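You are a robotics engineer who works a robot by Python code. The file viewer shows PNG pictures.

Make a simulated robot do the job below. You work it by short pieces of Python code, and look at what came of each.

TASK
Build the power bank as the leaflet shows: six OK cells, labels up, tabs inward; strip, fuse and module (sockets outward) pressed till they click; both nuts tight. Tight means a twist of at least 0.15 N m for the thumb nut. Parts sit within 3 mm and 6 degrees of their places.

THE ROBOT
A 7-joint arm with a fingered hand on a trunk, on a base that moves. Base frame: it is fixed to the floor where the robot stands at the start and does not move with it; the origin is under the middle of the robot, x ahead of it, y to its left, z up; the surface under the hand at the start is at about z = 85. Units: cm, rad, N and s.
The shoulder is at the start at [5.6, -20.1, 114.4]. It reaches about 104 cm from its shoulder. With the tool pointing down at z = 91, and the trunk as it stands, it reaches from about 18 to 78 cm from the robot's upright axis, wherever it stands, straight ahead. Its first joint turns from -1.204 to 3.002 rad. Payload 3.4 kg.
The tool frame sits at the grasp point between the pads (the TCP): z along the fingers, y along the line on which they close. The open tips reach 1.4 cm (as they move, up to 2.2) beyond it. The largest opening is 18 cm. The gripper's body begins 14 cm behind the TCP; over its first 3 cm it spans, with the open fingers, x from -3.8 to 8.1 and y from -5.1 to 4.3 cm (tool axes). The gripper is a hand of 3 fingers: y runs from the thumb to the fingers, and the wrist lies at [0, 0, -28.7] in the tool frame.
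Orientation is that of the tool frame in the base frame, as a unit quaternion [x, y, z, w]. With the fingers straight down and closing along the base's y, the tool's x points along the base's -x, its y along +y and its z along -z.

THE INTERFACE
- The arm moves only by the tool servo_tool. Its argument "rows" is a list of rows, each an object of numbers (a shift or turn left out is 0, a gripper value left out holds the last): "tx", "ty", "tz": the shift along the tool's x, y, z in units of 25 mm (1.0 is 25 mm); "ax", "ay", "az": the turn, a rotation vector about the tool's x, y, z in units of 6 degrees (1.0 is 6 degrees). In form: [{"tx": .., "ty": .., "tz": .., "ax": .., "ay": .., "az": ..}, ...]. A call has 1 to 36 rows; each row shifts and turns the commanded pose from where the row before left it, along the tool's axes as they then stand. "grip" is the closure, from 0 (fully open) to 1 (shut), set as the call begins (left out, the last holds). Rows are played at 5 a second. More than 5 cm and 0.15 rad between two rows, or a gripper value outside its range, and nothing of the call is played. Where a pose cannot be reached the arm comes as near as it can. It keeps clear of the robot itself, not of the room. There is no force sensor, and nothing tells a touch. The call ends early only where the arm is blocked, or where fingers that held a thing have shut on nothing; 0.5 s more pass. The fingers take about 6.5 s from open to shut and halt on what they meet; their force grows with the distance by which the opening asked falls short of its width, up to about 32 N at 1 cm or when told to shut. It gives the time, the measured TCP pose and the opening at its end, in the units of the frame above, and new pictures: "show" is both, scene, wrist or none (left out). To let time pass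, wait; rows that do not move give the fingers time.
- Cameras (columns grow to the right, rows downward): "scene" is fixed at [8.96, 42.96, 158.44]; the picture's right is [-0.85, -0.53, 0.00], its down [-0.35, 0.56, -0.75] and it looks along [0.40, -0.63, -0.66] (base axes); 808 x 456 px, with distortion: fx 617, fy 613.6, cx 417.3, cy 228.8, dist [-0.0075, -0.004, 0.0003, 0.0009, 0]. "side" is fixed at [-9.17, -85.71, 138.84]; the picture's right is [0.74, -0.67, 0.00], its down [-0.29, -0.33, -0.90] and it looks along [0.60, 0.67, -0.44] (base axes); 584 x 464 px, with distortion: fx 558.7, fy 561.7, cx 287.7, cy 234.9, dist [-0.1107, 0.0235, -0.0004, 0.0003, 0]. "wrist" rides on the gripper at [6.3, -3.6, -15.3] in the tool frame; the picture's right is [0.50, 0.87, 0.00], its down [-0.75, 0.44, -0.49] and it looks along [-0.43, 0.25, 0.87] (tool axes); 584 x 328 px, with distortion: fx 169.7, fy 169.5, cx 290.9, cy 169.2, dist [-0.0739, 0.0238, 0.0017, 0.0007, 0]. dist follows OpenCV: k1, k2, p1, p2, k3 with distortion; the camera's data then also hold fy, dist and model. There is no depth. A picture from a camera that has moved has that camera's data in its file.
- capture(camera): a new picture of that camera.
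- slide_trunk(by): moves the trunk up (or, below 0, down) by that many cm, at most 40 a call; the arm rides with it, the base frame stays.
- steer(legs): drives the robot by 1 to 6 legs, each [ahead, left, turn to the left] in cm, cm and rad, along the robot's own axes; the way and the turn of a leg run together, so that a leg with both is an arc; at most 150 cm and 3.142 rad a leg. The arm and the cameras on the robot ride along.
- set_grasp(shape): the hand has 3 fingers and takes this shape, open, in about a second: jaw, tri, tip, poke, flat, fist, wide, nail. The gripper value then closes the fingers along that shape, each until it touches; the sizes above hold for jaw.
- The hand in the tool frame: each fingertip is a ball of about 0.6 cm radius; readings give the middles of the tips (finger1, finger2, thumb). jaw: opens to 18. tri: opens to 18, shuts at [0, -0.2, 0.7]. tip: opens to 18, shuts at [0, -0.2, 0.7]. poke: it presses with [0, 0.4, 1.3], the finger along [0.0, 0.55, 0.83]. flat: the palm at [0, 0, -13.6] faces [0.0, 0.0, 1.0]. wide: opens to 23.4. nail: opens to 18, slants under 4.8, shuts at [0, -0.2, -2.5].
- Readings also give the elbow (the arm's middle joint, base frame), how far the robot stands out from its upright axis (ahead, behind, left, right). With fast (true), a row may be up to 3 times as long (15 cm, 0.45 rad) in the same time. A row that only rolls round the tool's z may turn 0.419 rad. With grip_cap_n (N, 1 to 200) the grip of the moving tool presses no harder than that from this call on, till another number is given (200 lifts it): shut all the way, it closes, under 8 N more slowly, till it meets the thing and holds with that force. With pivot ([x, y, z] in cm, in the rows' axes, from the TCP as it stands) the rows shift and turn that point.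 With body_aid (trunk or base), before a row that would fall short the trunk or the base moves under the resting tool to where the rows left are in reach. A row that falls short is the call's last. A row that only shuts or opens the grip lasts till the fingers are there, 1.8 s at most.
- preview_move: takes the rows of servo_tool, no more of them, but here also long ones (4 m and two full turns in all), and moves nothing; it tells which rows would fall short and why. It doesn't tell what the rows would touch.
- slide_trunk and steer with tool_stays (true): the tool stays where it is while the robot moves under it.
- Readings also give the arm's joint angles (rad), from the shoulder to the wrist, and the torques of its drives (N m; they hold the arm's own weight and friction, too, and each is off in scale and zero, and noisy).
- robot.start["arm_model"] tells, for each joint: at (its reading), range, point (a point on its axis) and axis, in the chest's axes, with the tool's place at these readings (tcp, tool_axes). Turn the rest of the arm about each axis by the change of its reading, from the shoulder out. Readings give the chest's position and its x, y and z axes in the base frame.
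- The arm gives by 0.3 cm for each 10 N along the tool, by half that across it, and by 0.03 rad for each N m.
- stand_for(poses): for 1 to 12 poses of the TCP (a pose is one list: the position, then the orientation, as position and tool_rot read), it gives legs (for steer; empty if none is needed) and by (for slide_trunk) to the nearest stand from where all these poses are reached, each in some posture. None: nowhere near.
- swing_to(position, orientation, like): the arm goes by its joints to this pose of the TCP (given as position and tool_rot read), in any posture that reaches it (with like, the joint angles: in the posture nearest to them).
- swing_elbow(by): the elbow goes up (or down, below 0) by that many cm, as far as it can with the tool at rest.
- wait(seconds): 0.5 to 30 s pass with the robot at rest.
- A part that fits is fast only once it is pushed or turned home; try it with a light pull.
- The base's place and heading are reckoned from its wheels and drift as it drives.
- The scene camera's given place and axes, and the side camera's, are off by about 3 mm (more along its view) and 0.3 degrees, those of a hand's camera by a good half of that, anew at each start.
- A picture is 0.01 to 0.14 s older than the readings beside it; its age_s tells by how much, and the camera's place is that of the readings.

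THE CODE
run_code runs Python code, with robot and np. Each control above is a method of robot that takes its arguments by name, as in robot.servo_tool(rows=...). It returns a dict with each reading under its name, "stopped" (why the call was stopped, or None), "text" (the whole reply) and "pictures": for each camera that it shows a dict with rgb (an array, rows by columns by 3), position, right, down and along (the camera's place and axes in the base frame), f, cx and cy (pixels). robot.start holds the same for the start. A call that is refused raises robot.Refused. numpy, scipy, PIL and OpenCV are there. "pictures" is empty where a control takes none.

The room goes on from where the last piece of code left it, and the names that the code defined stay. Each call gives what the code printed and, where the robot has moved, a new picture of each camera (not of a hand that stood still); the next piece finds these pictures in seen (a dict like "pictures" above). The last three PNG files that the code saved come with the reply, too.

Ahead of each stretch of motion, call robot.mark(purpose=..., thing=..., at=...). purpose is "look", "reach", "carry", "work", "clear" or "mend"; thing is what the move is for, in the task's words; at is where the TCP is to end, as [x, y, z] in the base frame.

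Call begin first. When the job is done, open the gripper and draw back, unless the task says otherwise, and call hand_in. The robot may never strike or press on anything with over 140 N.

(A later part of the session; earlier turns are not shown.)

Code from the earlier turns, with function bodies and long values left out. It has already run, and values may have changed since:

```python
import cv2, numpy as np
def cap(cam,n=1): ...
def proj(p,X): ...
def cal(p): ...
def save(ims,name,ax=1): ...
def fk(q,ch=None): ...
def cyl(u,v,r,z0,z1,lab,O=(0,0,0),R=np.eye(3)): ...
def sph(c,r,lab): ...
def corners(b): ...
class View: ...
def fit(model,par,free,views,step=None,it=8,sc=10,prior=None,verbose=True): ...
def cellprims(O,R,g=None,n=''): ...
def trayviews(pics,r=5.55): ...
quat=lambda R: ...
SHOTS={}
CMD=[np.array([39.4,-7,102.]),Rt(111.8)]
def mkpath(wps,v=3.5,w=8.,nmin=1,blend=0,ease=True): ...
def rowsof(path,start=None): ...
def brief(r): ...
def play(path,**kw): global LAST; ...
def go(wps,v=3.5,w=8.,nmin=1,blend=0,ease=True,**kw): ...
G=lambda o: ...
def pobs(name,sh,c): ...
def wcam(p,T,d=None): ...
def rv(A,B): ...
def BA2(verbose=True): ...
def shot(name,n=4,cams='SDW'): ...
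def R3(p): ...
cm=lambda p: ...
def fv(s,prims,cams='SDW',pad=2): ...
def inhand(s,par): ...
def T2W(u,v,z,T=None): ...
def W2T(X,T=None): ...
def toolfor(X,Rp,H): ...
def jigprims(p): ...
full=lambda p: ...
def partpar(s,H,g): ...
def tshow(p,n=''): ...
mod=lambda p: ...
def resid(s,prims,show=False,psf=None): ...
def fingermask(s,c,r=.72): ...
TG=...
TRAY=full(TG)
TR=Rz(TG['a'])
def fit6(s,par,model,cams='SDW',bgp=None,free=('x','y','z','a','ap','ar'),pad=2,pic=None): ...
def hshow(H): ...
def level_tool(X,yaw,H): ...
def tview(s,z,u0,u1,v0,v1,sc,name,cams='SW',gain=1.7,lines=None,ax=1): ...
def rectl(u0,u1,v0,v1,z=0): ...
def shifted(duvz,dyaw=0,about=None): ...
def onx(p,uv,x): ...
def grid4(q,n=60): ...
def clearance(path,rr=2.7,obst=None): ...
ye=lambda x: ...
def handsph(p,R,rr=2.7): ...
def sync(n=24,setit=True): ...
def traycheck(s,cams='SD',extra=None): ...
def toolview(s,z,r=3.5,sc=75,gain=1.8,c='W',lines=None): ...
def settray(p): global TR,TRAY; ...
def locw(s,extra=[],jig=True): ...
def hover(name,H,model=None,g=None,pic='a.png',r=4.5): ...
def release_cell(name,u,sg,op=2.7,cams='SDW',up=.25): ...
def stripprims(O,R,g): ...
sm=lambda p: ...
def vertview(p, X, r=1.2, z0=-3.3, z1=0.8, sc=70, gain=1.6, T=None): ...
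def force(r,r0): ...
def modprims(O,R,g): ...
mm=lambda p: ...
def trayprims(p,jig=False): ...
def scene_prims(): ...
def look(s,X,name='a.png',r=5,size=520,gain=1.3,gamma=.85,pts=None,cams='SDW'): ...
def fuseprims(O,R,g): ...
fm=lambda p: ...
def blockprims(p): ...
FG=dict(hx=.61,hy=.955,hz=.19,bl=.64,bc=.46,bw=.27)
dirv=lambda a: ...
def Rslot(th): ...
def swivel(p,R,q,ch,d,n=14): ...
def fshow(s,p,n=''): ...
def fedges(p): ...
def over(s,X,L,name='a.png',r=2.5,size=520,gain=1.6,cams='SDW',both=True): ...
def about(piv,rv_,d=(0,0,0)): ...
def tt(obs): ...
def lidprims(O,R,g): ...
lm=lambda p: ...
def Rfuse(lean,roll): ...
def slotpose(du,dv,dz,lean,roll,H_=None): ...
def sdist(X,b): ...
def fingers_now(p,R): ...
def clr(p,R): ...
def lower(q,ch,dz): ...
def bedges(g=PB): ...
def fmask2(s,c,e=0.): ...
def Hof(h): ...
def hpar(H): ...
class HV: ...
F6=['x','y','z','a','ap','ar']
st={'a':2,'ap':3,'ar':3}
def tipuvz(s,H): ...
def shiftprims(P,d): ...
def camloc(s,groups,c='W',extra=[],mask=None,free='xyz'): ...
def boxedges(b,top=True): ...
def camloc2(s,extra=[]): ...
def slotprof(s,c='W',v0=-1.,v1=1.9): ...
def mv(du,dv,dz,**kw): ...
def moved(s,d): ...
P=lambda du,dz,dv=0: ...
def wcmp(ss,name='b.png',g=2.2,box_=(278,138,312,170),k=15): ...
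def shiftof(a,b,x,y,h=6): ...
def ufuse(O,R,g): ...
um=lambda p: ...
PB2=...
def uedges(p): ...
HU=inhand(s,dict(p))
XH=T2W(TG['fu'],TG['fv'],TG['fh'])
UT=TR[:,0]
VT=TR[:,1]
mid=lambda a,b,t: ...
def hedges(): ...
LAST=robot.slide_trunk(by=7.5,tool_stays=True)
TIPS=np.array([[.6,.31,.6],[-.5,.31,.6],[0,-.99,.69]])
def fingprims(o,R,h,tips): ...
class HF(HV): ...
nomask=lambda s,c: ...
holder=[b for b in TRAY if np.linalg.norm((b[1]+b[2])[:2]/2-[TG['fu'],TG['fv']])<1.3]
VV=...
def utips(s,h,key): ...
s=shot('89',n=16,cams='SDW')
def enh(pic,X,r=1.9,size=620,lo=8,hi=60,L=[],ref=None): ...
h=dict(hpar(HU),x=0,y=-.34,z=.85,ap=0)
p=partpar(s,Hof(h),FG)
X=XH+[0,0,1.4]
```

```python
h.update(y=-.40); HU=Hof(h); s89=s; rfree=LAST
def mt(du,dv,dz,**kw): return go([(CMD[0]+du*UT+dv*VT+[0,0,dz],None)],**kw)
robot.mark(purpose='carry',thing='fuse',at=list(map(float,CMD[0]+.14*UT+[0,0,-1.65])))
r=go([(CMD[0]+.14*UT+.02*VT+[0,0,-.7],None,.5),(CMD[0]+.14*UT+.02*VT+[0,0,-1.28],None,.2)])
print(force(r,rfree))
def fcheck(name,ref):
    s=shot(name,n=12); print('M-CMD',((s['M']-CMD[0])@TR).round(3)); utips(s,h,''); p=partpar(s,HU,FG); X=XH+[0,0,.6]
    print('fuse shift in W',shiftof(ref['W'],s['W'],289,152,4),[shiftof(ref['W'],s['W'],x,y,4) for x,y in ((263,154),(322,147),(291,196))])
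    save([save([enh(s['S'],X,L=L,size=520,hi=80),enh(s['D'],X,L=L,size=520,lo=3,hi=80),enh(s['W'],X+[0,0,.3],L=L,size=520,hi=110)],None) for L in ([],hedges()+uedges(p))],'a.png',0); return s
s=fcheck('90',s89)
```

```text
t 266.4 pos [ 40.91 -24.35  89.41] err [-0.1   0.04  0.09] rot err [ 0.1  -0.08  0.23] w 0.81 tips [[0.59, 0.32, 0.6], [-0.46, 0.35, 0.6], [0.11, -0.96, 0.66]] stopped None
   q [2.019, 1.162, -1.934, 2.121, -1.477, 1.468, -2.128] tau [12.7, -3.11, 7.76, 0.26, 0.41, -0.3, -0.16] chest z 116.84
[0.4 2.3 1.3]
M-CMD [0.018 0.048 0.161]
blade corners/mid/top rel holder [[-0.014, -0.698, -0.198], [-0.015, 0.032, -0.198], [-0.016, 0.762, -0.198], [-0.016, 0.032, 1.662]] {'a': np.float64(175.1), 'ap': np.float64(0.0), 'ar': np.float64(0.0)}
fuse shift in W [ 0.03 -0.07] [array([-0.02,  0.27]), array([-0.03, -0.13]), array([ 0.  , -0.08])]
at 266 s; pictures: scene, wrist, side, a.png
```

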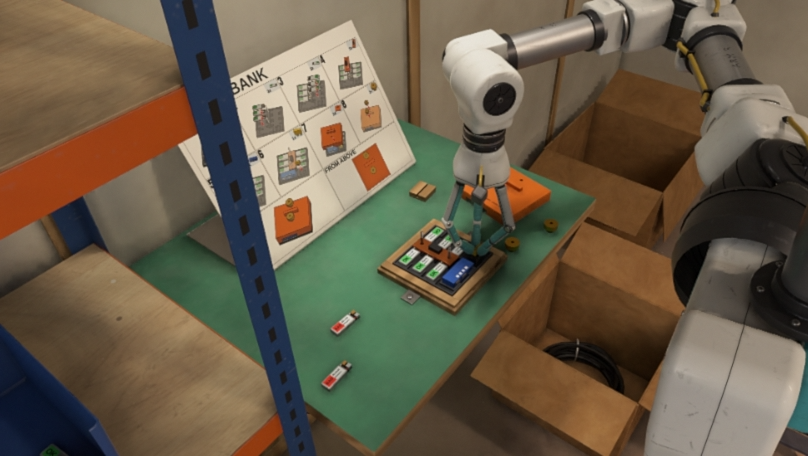

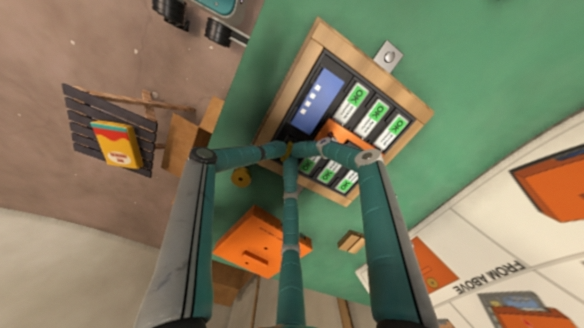

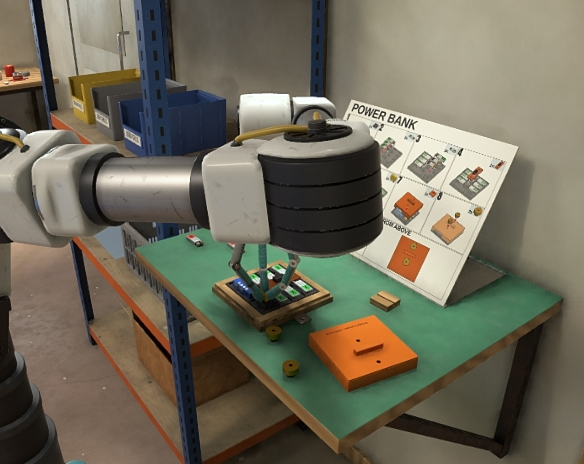

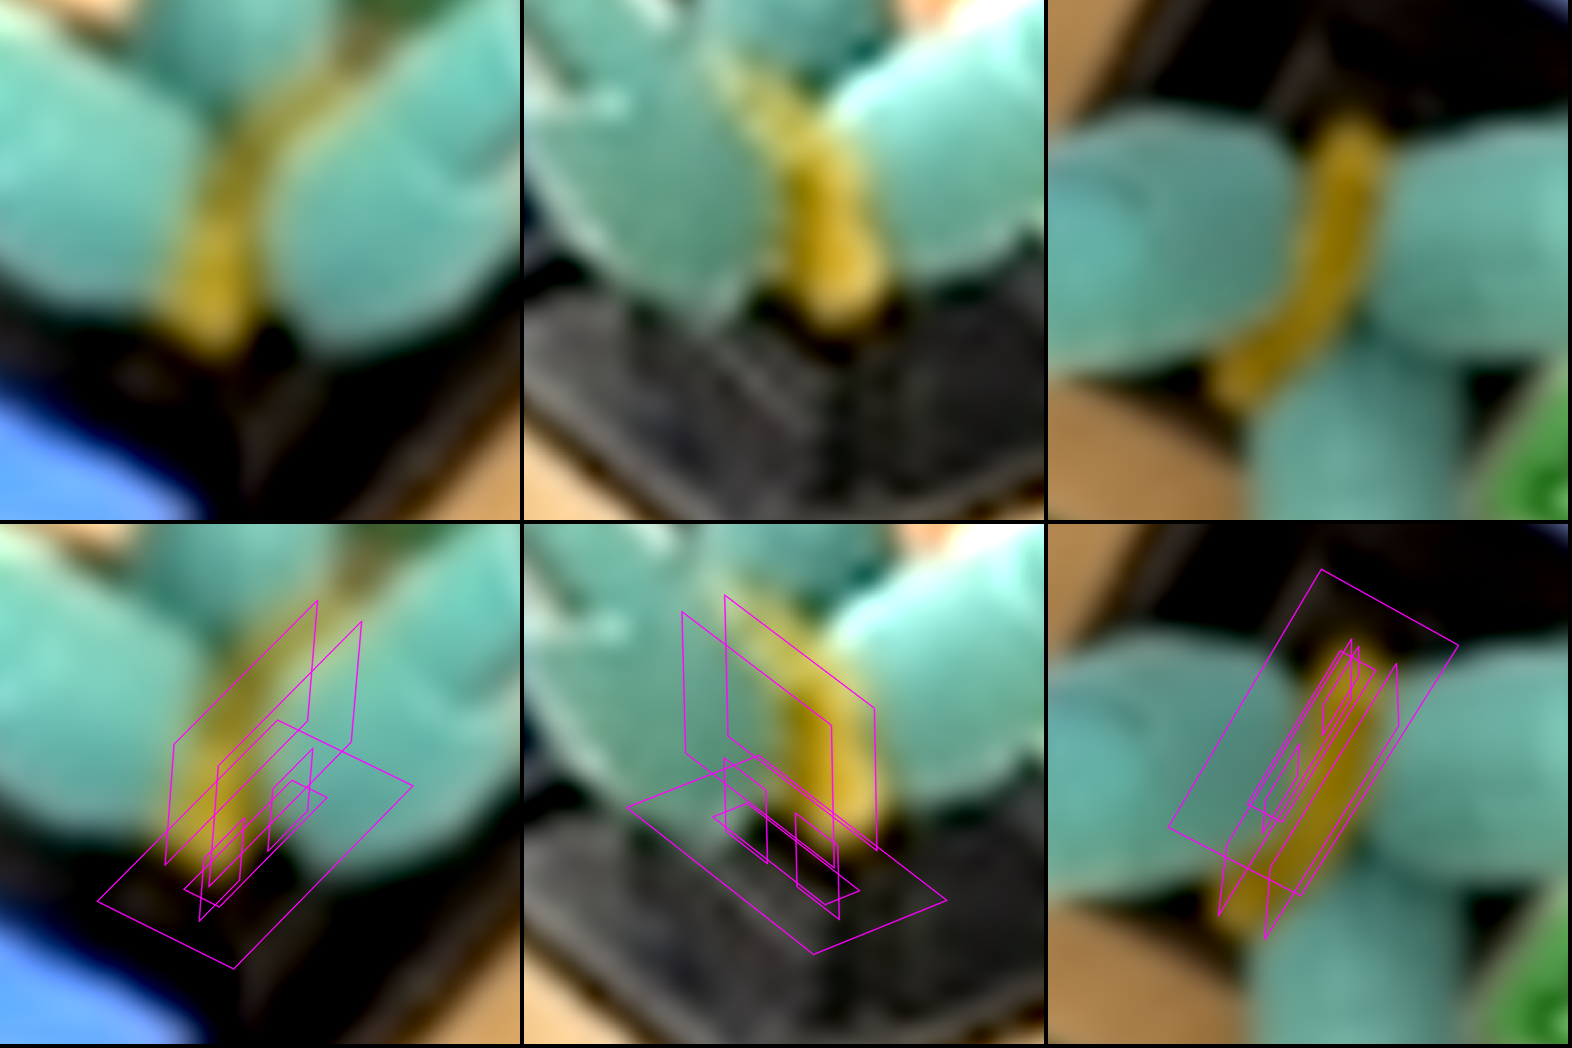

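```python
s90=s
robot.mark(purpose='work',thing='fuse',at=list(map(float,CMD[0]+[0,0,-.4])))
r=mt(0,0,-.35,v=.2); print(force(r,rfree),force(r,s90['r']))
s=fcheck('91',s89)
```

```text
t 267.2 pos [ 40.88 -24.31  89.24] err [-0.13  0.08  0.27] rot err [ 0.1  -0.08  0.23] w 0.82 tips [[0.59, 0.32, 0.6], [-0.46, 0.35, 0.6], [0.11, -0.96, 0.66]] stopped None
   q [2.016, 1.161, -1.934, 2.121, -1.48, 1.464, -2.126] tau [11.41, -4.04, 6.93, 0.74, 0.3, -0.43, -0.04] chest z 116.84
[0.4 0.2 5. ] [-0.1 -2.1  3.7]
M-CMD [-0.076  0.049  0.27 ]
blade corners/mid/top rel holder [[-0.094, -0.666, -0.326], [-0.095, 0.064, -0.327], [-0.096, 0.794, -0.328], [-0.098, 0.066, 1.533]] {'a': np.float64(175.1), 'ap': np.float64(0.1), 'ar': np.float64(0.1)}
fuse shift in W [0.03 0.  ] [array([-0.1,  0.4]), array([-0.05, -0.15]), array([ 0.02, -0.08])]
at 267 s; pictures: scene, wrist, side, a.png
```

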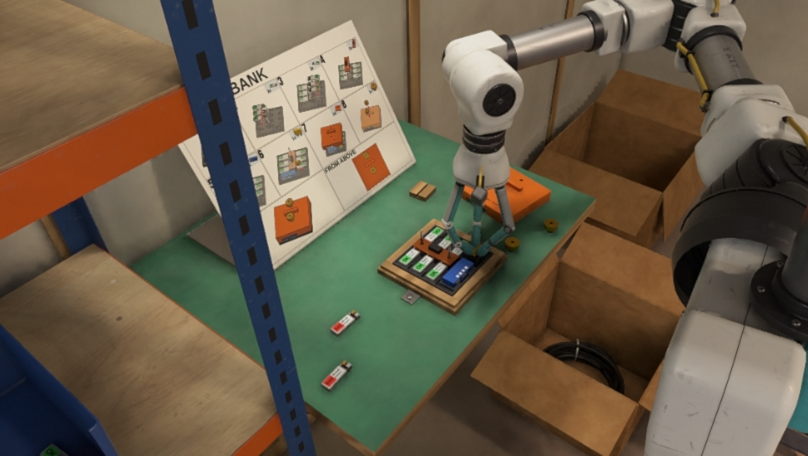

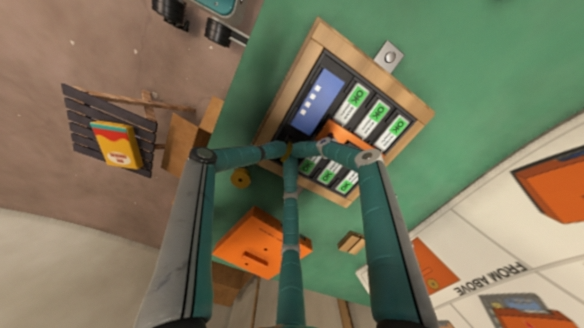

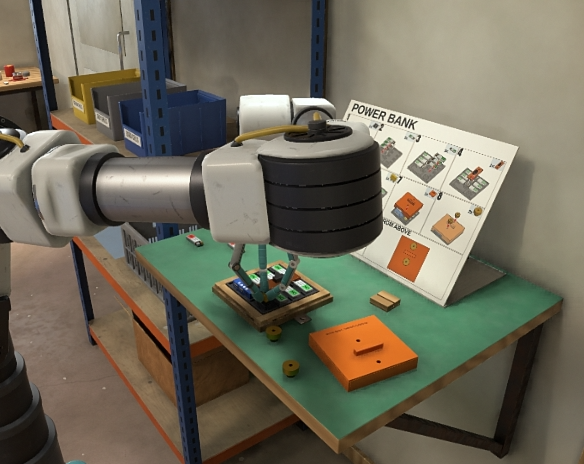

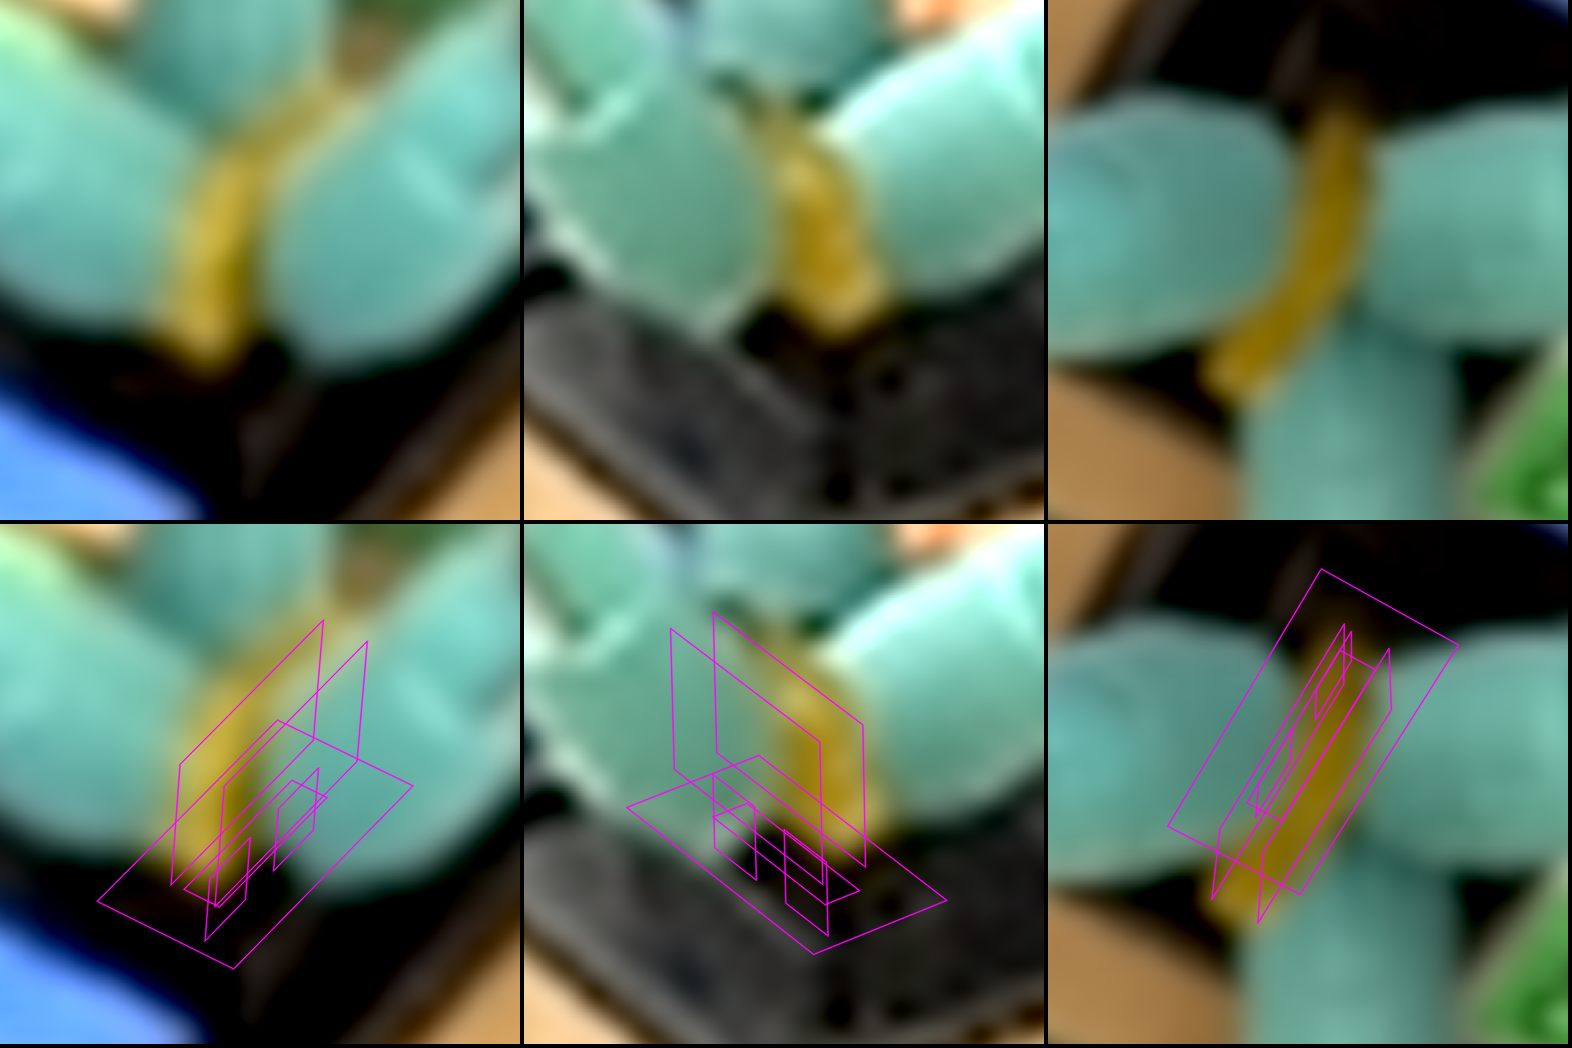

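```python
s91=s
r=mt(0,-.02,-.45,v=.2,grip_cap_n=14); print(force(r,rfree))
s=fcheck('92',s89)
```

```text
t 268.4 pos [ 40.99 -24.29  88.92] err [-0.01  0.12  0.4 ] rot err [ 0.1  -0.08  0.23] w 0.89 tips [[0.52, 0.27, 0.65], [-0.4, 0.26, 0.63], [-0.02, -0.97, 0.63]] stopped None
   q [2.009, 1.162, -1.936, 2.117, -1.485, 1.459, -2.129] tau [9.95, -4.09, 5.49, 0.29, -0.02, -0.34, -0.15] chest z 116.71
[-0.4  0.6  9.6]
M-CMD [0.005 0.086 0.424]
blade corners/mid/top rel holder [[-0.015, -0.649, -0.621], [-0.015, 0.081, -0.622], [-0.015, 0.811, -0.623], [-0.016, 0.084, 1.238]] {'a': np.float64(175.0), 'ap': np.float64(0.0), 'ar': np.float64(0.1)}
fuse shift in W [ 0.47 -0.41] [array([0.14, 0.15]), array([-0.23,  0.1 ]), array([ 0.16, -0.32])]
at 268 s; pictures: scene, wrist, side, a.png
```

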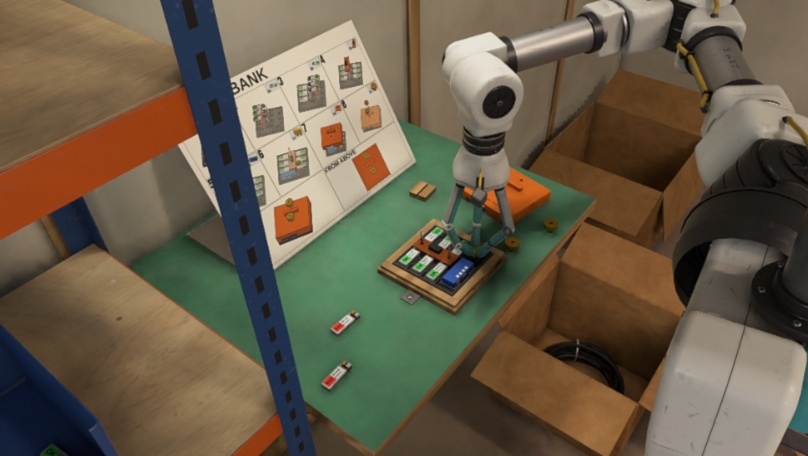

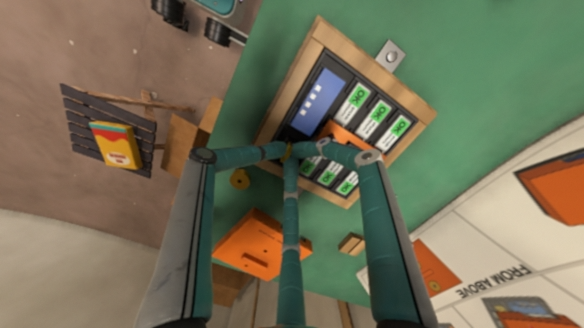

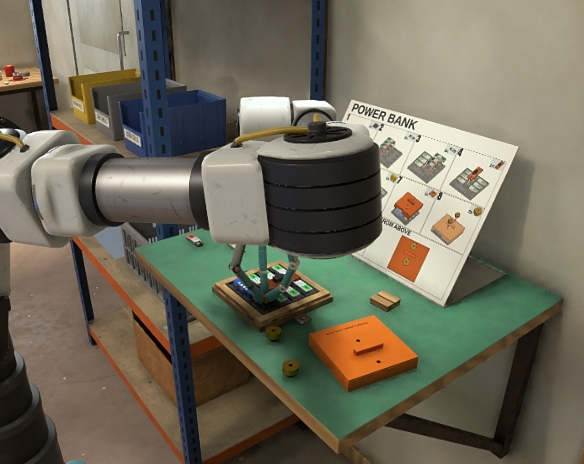

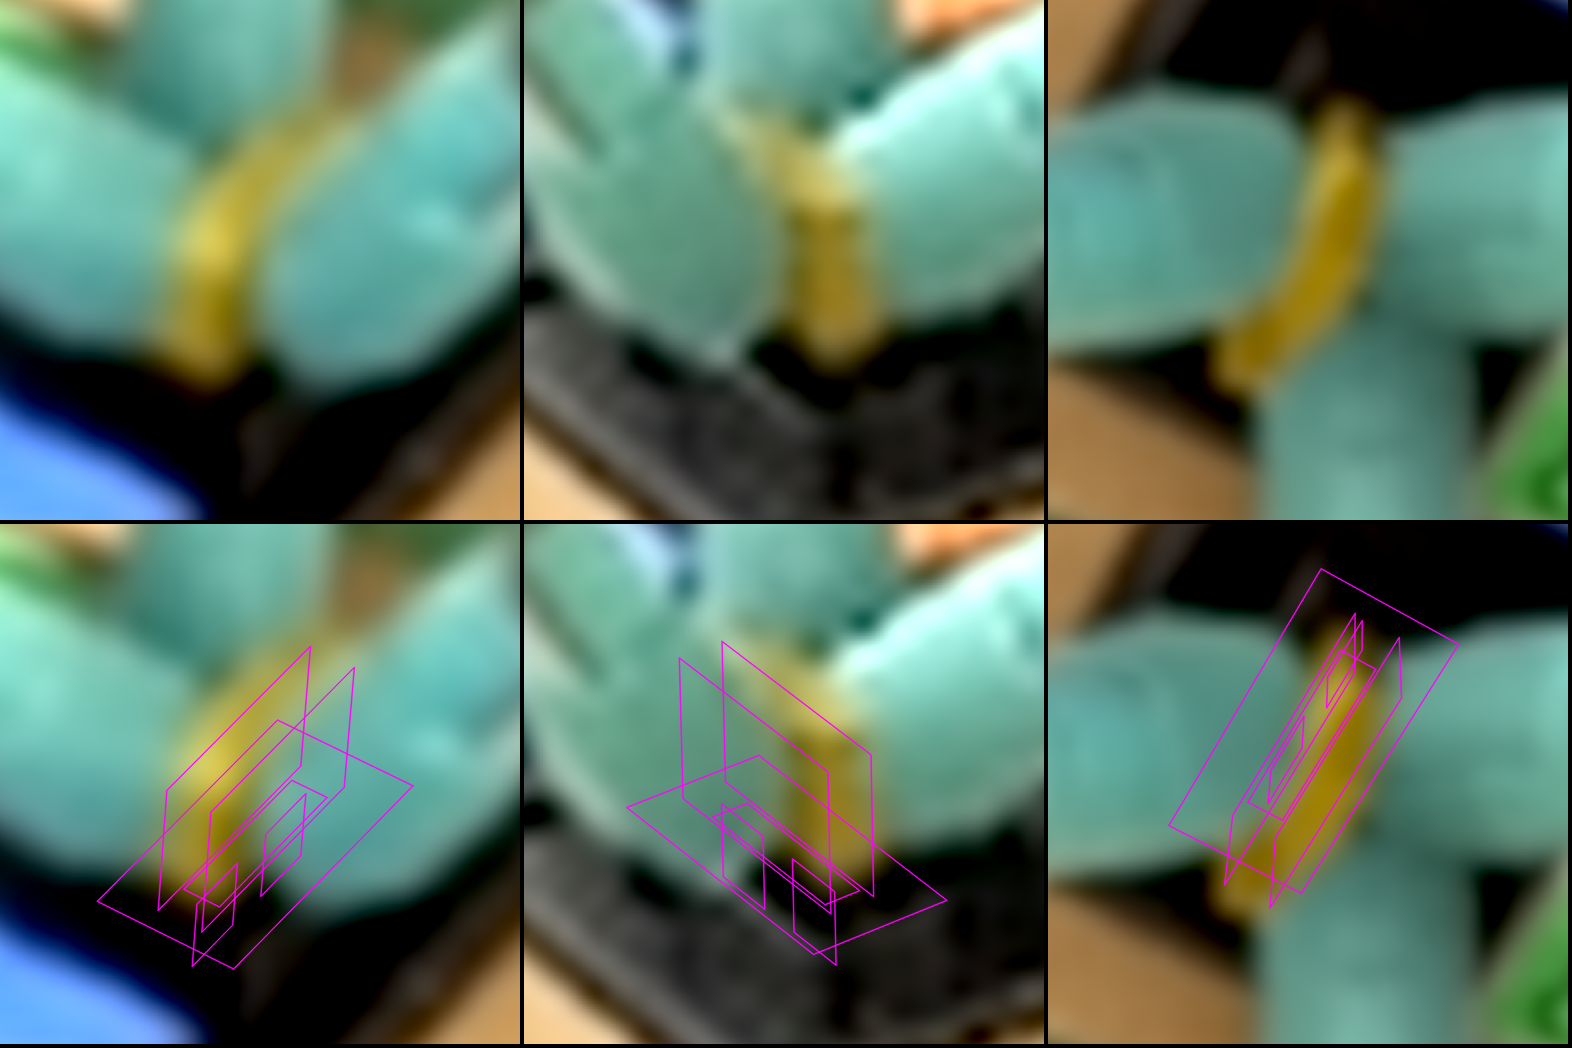

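```python
s92=s
r=mt(0,0,-.5,v=.2,grip_cap_n=20); print(force(r,rfree))
s=fcheck('93',s89)
def ycen(s,c):
    p=cal(s[c]); u,v=np.round(proj(p,XH+[0,0,.9])).astype(int); I=s[c]['f32'][v-12:v+13,u-10:u+11]; Y=np.clip(I[...,0]-I[...,2]-12,0,None)*(I[...,1]>.72*I[...,0])*(I[...,2]<.5*I[...,0])
    return Y.sum(1).round(0)
for t in (s90,s91,s92,s): print(ycen(t,'D')[10:22],ycen(t,'S')[10:22])
```

```text
t 269.5 pos [ 41.09 -24.36  88.56] err [0.09 0.05 0.54] rot err [ 0.1  -0.08  0.23] w 1.0 tips [[0.42, 0.28, 0.46], [-0.33, 0.2, 0.45], [-0.02, -0.97, 0.63]] stopped None
   q [2.0, 1.161, -1.937, 2.115, -1.492, 1.454, -2.129] tau [8.16, -4.1, 4.21, 0.5, -0.33, -0.58, -0.14] chest z 116.72
[-0.6 -0.1 14.5]
M-CMD [0.097 0.071 0.563]
blade corners/mid/top rel holder [[0.077, -0.661, -0.983], [0.076, 0.069, -0.983], [0.075, 0.799, -0.983], [0.075, 0.068, 0.877]] {'a': np.float64(175.1), 'ap': np.float64(0.0), 'ar': np.float64(-0.0)}
fuse shift in W [-0.15  0.65] [array([-0.13,  0.33]), array([-0.49,  0.11]), array([ 0.05, -0.44])]
[ 82.  85.  89. 114. 123. 104.  44.   1.   0.   0.   0.   0.] [23. 27. 44. 53. 62. 83. 76. 44.  6.  0.  0.  0.]
[40. 64. 70. 73. 90. 91. 56.  8.  0.  0.  0.  0.] [40. 47. 65. 62. 56. 68. 69. 56. 22.  0.  0.  0.]
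[17. 37. 46. 41. 44. 58. 60. 37.  3.  0.  0.  0.] [35. 43. 46. 65. 49. 43. 52. 51. 38. 10.  0.  2.]
[ 0. 13. 29. 43. 44. 49. 68. 77. 61. 16.  0.  0.] [ 0. 60. 55. 81. 78. 61. 51. 48. 51. 46. 18.  1.]
at 270 s; pictures: scene, wrist, side, a.png
```

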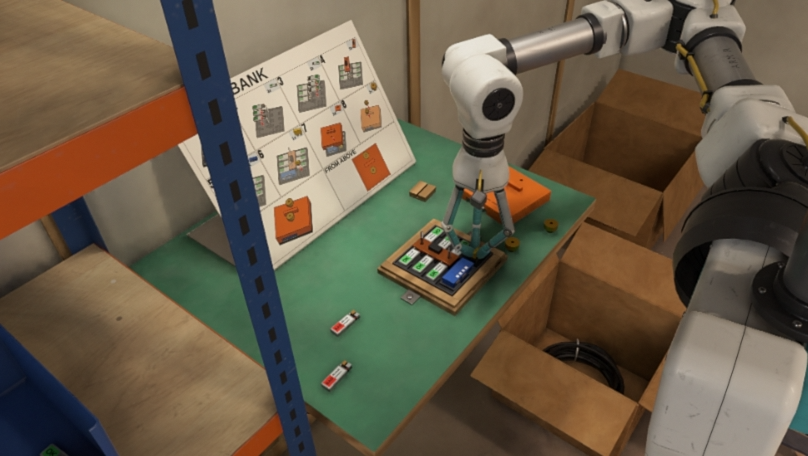

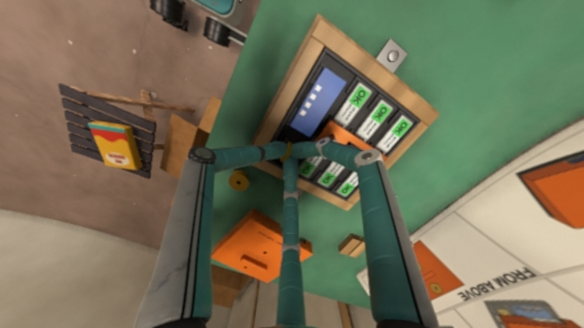

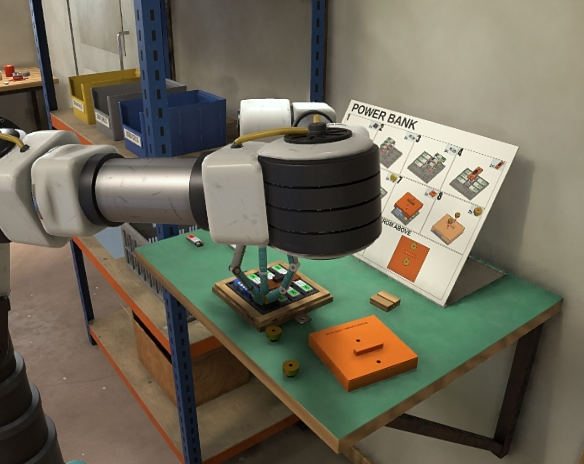

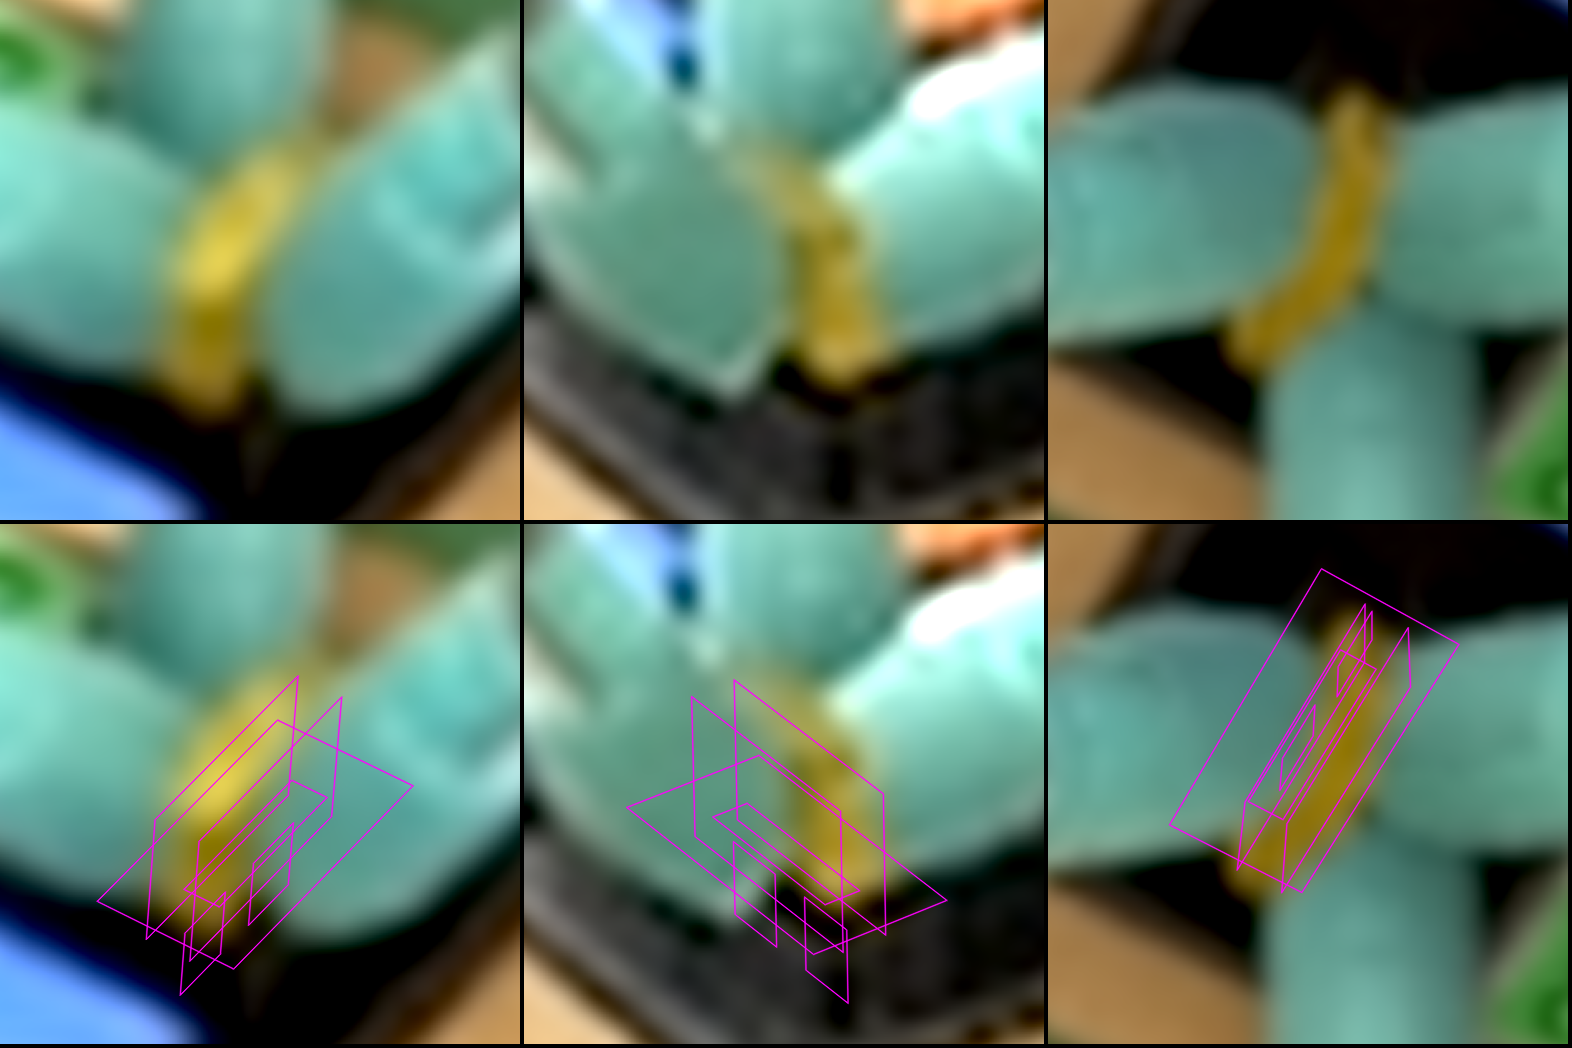

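```python
s93=s
r=mt(0,0,-.4,v=.2); print(force(r,rfree))
s=fcheck('94',s89)
for t in (s93,s): print(ycen(t,'D')[10:22],ycen(t,'S')[10:22])
```

```text
t 270.7 pos [ 40.94 -24.38  88.52] err [-0.06  0.03  0.9 ] rot err [ 0.09 -0.24  0.23] w 1.02 tips [[0.43, 0.24, 0.48], [-0.29, 0.27, 0.54], [-0.02, -0.97, 0.63]] stopped None
   q [1.997, 1.162, -1.936, 2.115, -1.494, 1.452, -2.129] tau [5.06, -3.77, 1.5, 1.0, -1.04, -1.02, -0.13] chest z 116.88
[-0.8 -0.6 23.5]
M-CMD [-0.003  0.063  0.941]
blade corners/mid/top rel holder [[-0.022, -0.669, -1.006], [-0.022, 0.061, -1.006], [-0.022, 0.791, -1.006], [-0.025, 0.061, 0.854]] {'a': np.float64(175.0), 'ap': np.float64(0.1), 'ar': np.float64(-0.0)}
fuse shift in W [0.52 0.29] [array([0.26, 0.43]), array([-0.  ,  0.86]), array([ 0.41, -0.22])]
[ 0. 13. 29. 43. 44. 49. 68. 77. 61. 16.  0.  0.] [ 0. 60. 55. 81. 78. 61. 51. 48. 51. 46. 18.  1.]
[ 0.  0. 28. 50. 53. 62. 66. 72. 61. 20.  0.  0.] [ 42.  88. 124. 113. 102.  90.  58.  44.  41.  30.   6.   0.]
at 271 s; pictures: scene, wrist, side, a.png
```

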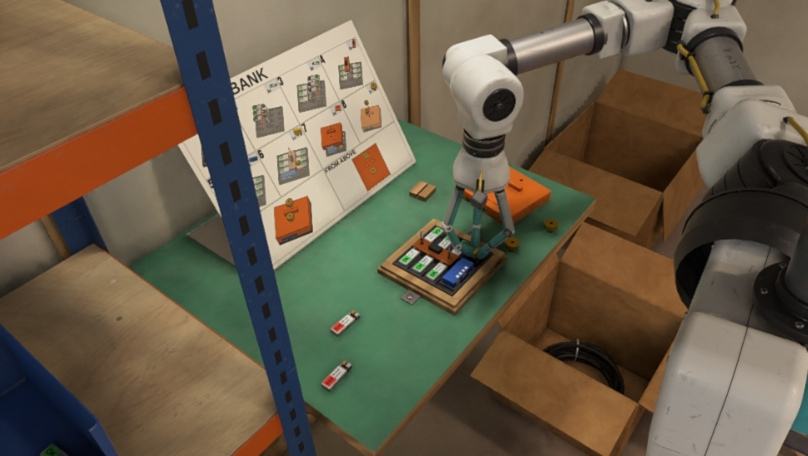

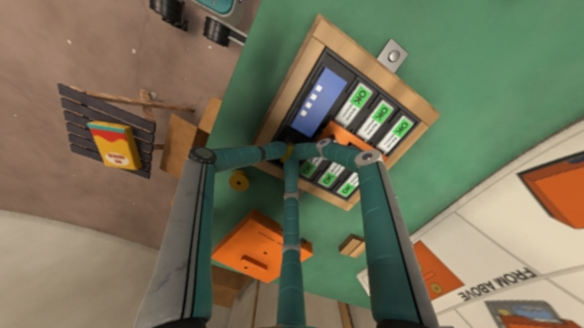

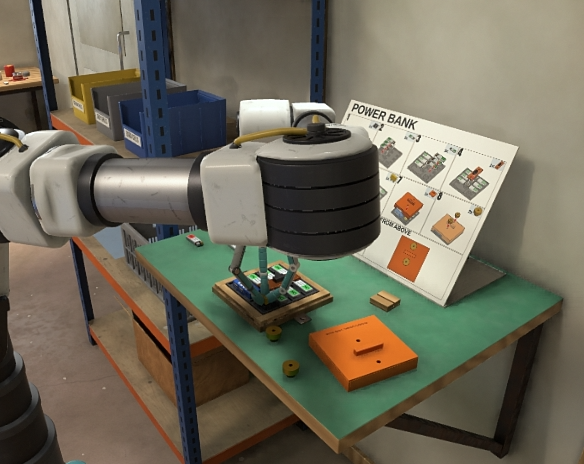

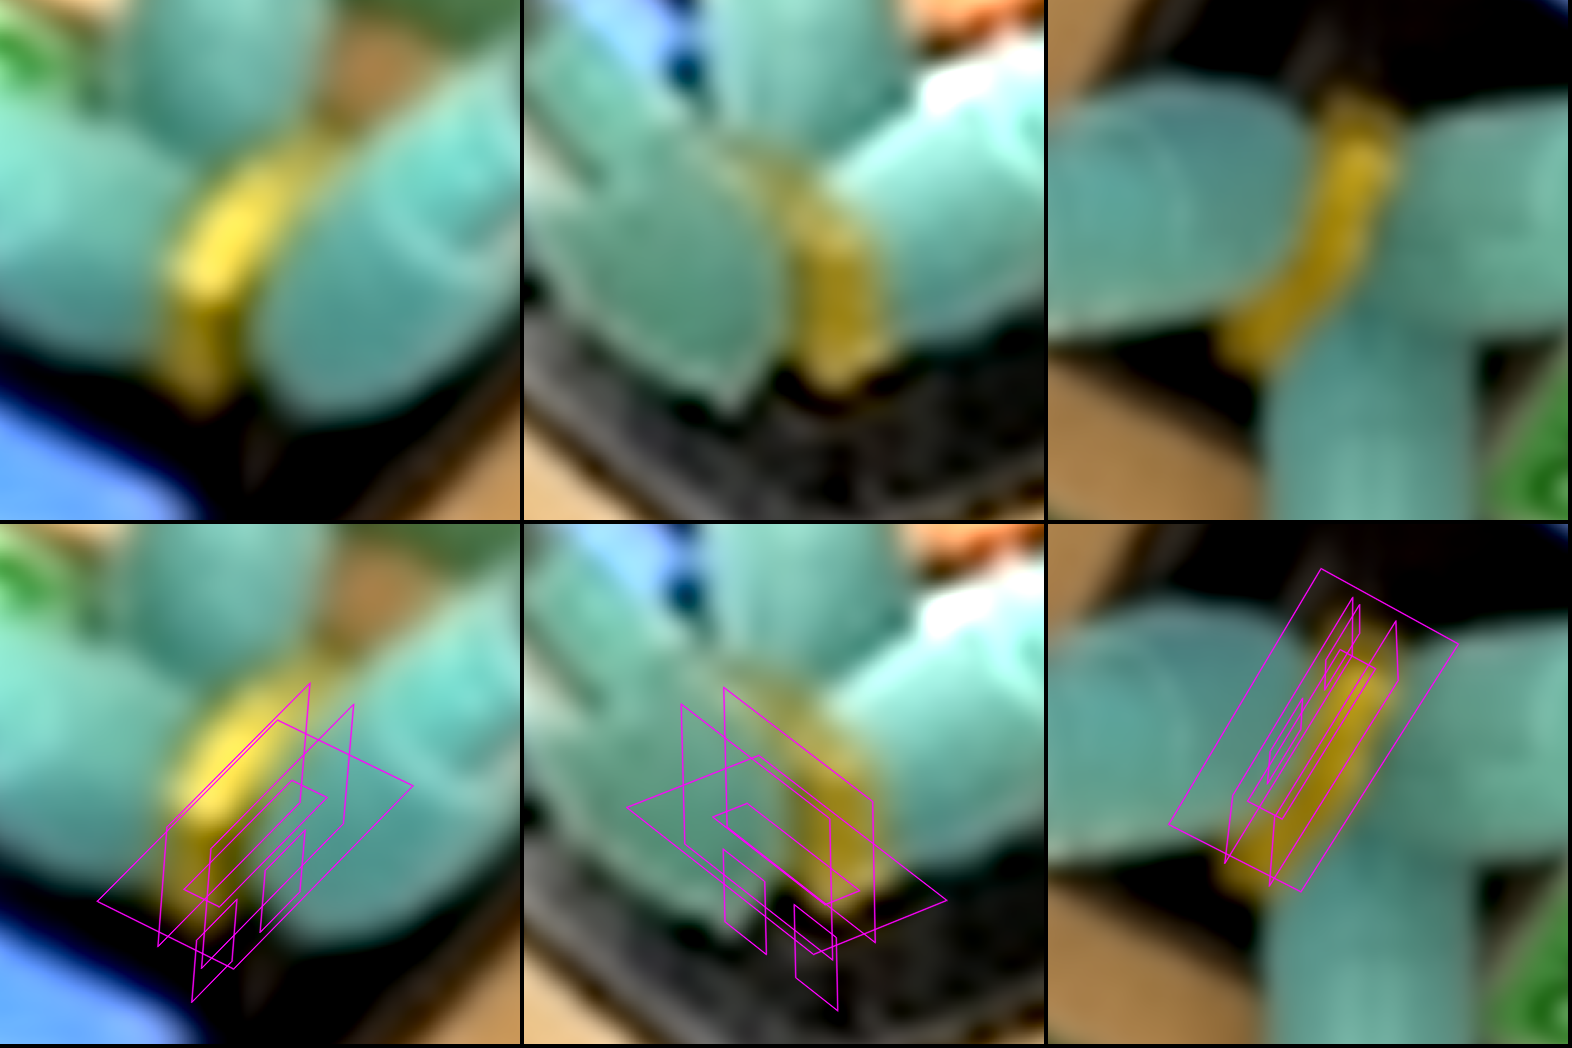

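```python
s94=s
r=go([(np.r_[CMD[0][:2],88.62],None,.5),(np.r_[CMD[0][:2],89.0],None,.15)],grip_cap_n=12); print(force(r,rfree))
s=fcheck('95',s89)
for t in (s94,s): print(ycen(t,'D')[10:22],ycen(t,'S')[10:22])
for nm,X in (('module',T2W(-4.7,0.5,1.5)),('module L',T2W(-4.7,3.2,1.5)),('cell R',T2W(1.7,-4.2,.83)),('far L',T2W(4.5,4.2,.83)),('jig',T2W(-7.45,7.45,.25))):
    print(nm,[shiftof(s94[c],s[c],*np.round(proj(cal(s[c]),X)).astype(int),4) for c in 'SD'])
```

```text
t 272.4 pos [ 40.9  -24.42  88.96] err [-0.1  -0.01 -0.04] rot err [ 0.1  -0.08  0.23] w 0.81 tips [[0.51, 0.4, 0.6], [-0.38, 0.51, 0.61], [0.03, -0.87, 0.63]] stopped None
   q [2.002, 1.164, -1.925, 2.121, -1.485, 1.466, -2.128] tau [14.72, -3.17, 9.46, -0.53, 0.37, -0.26, -0.12] chest z 116.77
[-0.8  2.9 -3.5]
M-CMD [ 0.006 -0.006  0.02 ]
blade corners/mid/top rel holder [[-0.021, -0.736, -0.555], [-0.02, -0.006, -0.556], [-0.019, 0.724, -0.557], [-0.02, -0.003, 1.304]] {'a': np.float64(174.9), 'ap': np.float64(0.0), 'ar': np.float64(0.1)}
fuse shift in W [0.81 0.  ] [array([0.55, 0.56]), array([0.14, 1.22]), array([ 1.14, -0.3 ])]
[ 0.  0. 28. 50. 53. 62. 66. 72. 61. 20.  0.  0.] [ 42.  88. 124. 113. 102.  90.  58.  44.  41.  30.   6.   0.]
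[ 26.  88. 100.  89.  79.  78.  71.  46.   7.   0.   0.   0.] [34. 46. 68. 66. 73. 63. 58. 62. 40.  6.  0.  2.]
module [array([-0.09, -1.42]), array([ 0.27, -1.64])]
module L [array([-0.01, -1.35]), array([ 0.37, -1.46])]
cell R [array([ 0.39, -0.66]), array([ 0.08, -0.59])]
far L [array([ 0.  , -0.29]), array([ 0.19, -0.1 ])]
jig [array([-0.01, -0.  ]), array([-0.01, -0.  ])]
at 272 s; pictures: scene, wrist, side, a.png
```

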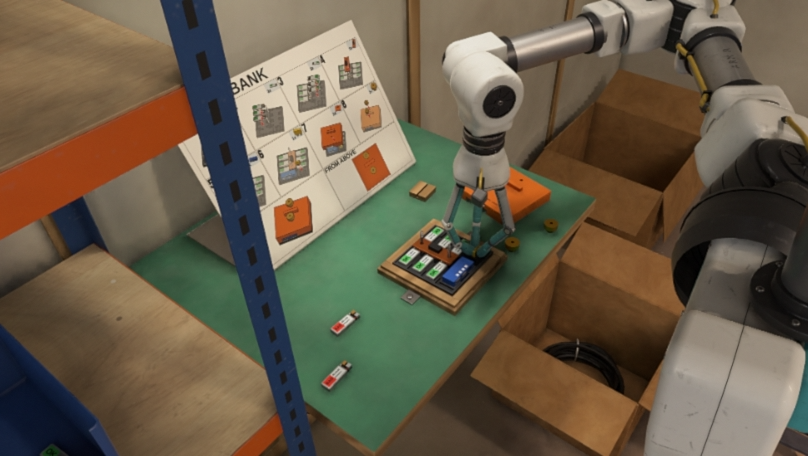

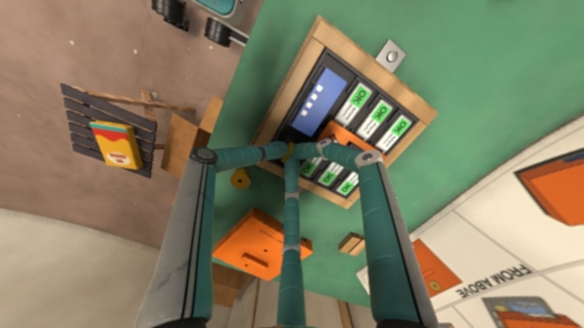

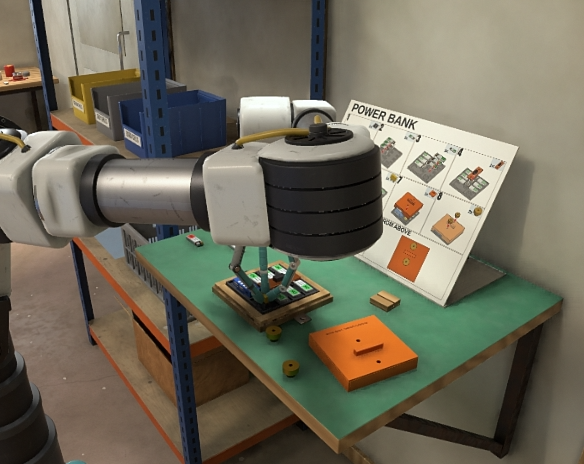

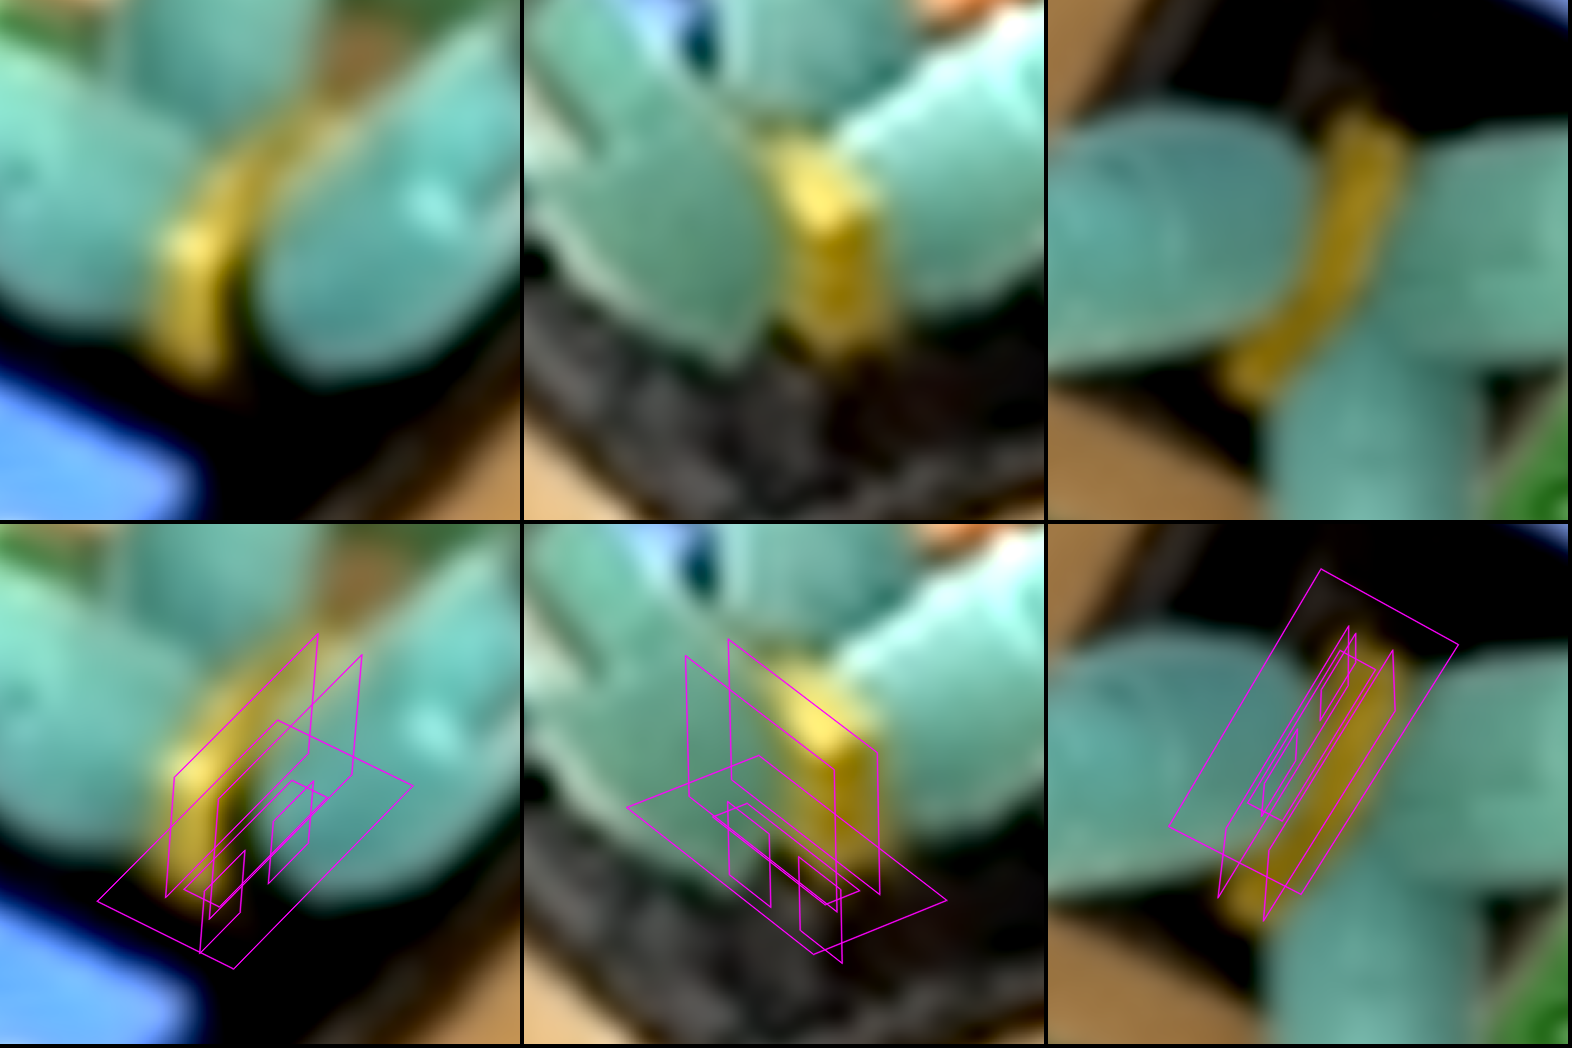

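```python
r=go([(np.r_[CMD[0][:2],88.62],None,.2)])
robot.mark(purpose='clear',thing='fuse',at=list(map(float,CMD[0]+[0,0,1.5])))
r=play([(CMD[0].copy(),CMD[1].copy())],grip=G(1.6))
s=shot('96')
for nm,X in (('module',T2W(-4.7,0.5,1.5)),('module L',T2W(-4.7,3.2,1.5)),('cell R',T2W(1.7,-4.2,.83)),('far L',T2W(4.5,4.2,.83))):
    print(nm,[shiftof(s94[c],s[c],*np.round(proj(cal(s[c]),X)).astype(int),4) for c in 'SD'])
look(s,XH+[0,0,1.5],'a.png',r=5,gain=1.8);
```

```text
t 273.5 pos [ 40.96 -24.44  88.7 ] err [-0.04 -0.03  0.08] rot err [ 0.1  -0.08  0.23] w 0.82 tips [[0.51, 0.4, 0.6], [-0.38, 0.51, 0.61], [0.03, -1.02, 0.53]] stopped None
   q [1.997, 1.164, -1.927, 2.121, -1.491, 1.461, -2.128] tau [13.21, -2.83, 8.89, -0.04, -0.04, -0.46, -0.1] chest z 116.78
t 275.0 pos [ 41.02 -24.45  88.69] err [ 0.02 -0.04  0.07] rot err [ 0.1  -0.08  0.23] w 1.33 tips [[0.73, 0.51, 0.47], [-0.67, 0.56, 0.64], [0.02, -1.21, 0.71]] stopped None
   q [1.997, 1.166, -1.927, 2.121, -1.492, 1.459, -2.128] tau [13.01, -3.63, 7.84, 0.91, 0.7, -0.27, -0.14] chest z 116.78
module [array([ 0.07, -0.13]), array([-0.4 ,  0.08])]
module L [array([ 0.04, -0.11]), array([-0.24,  0.07])]
cell R [array([-0.45,  0.41]), array([0.31, 0.1 ])]
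far L [array([ 0.08, -0.03]), array([0.01, 0.01])]
at 275 s; pictures: scene, wrist, side, a.png
```

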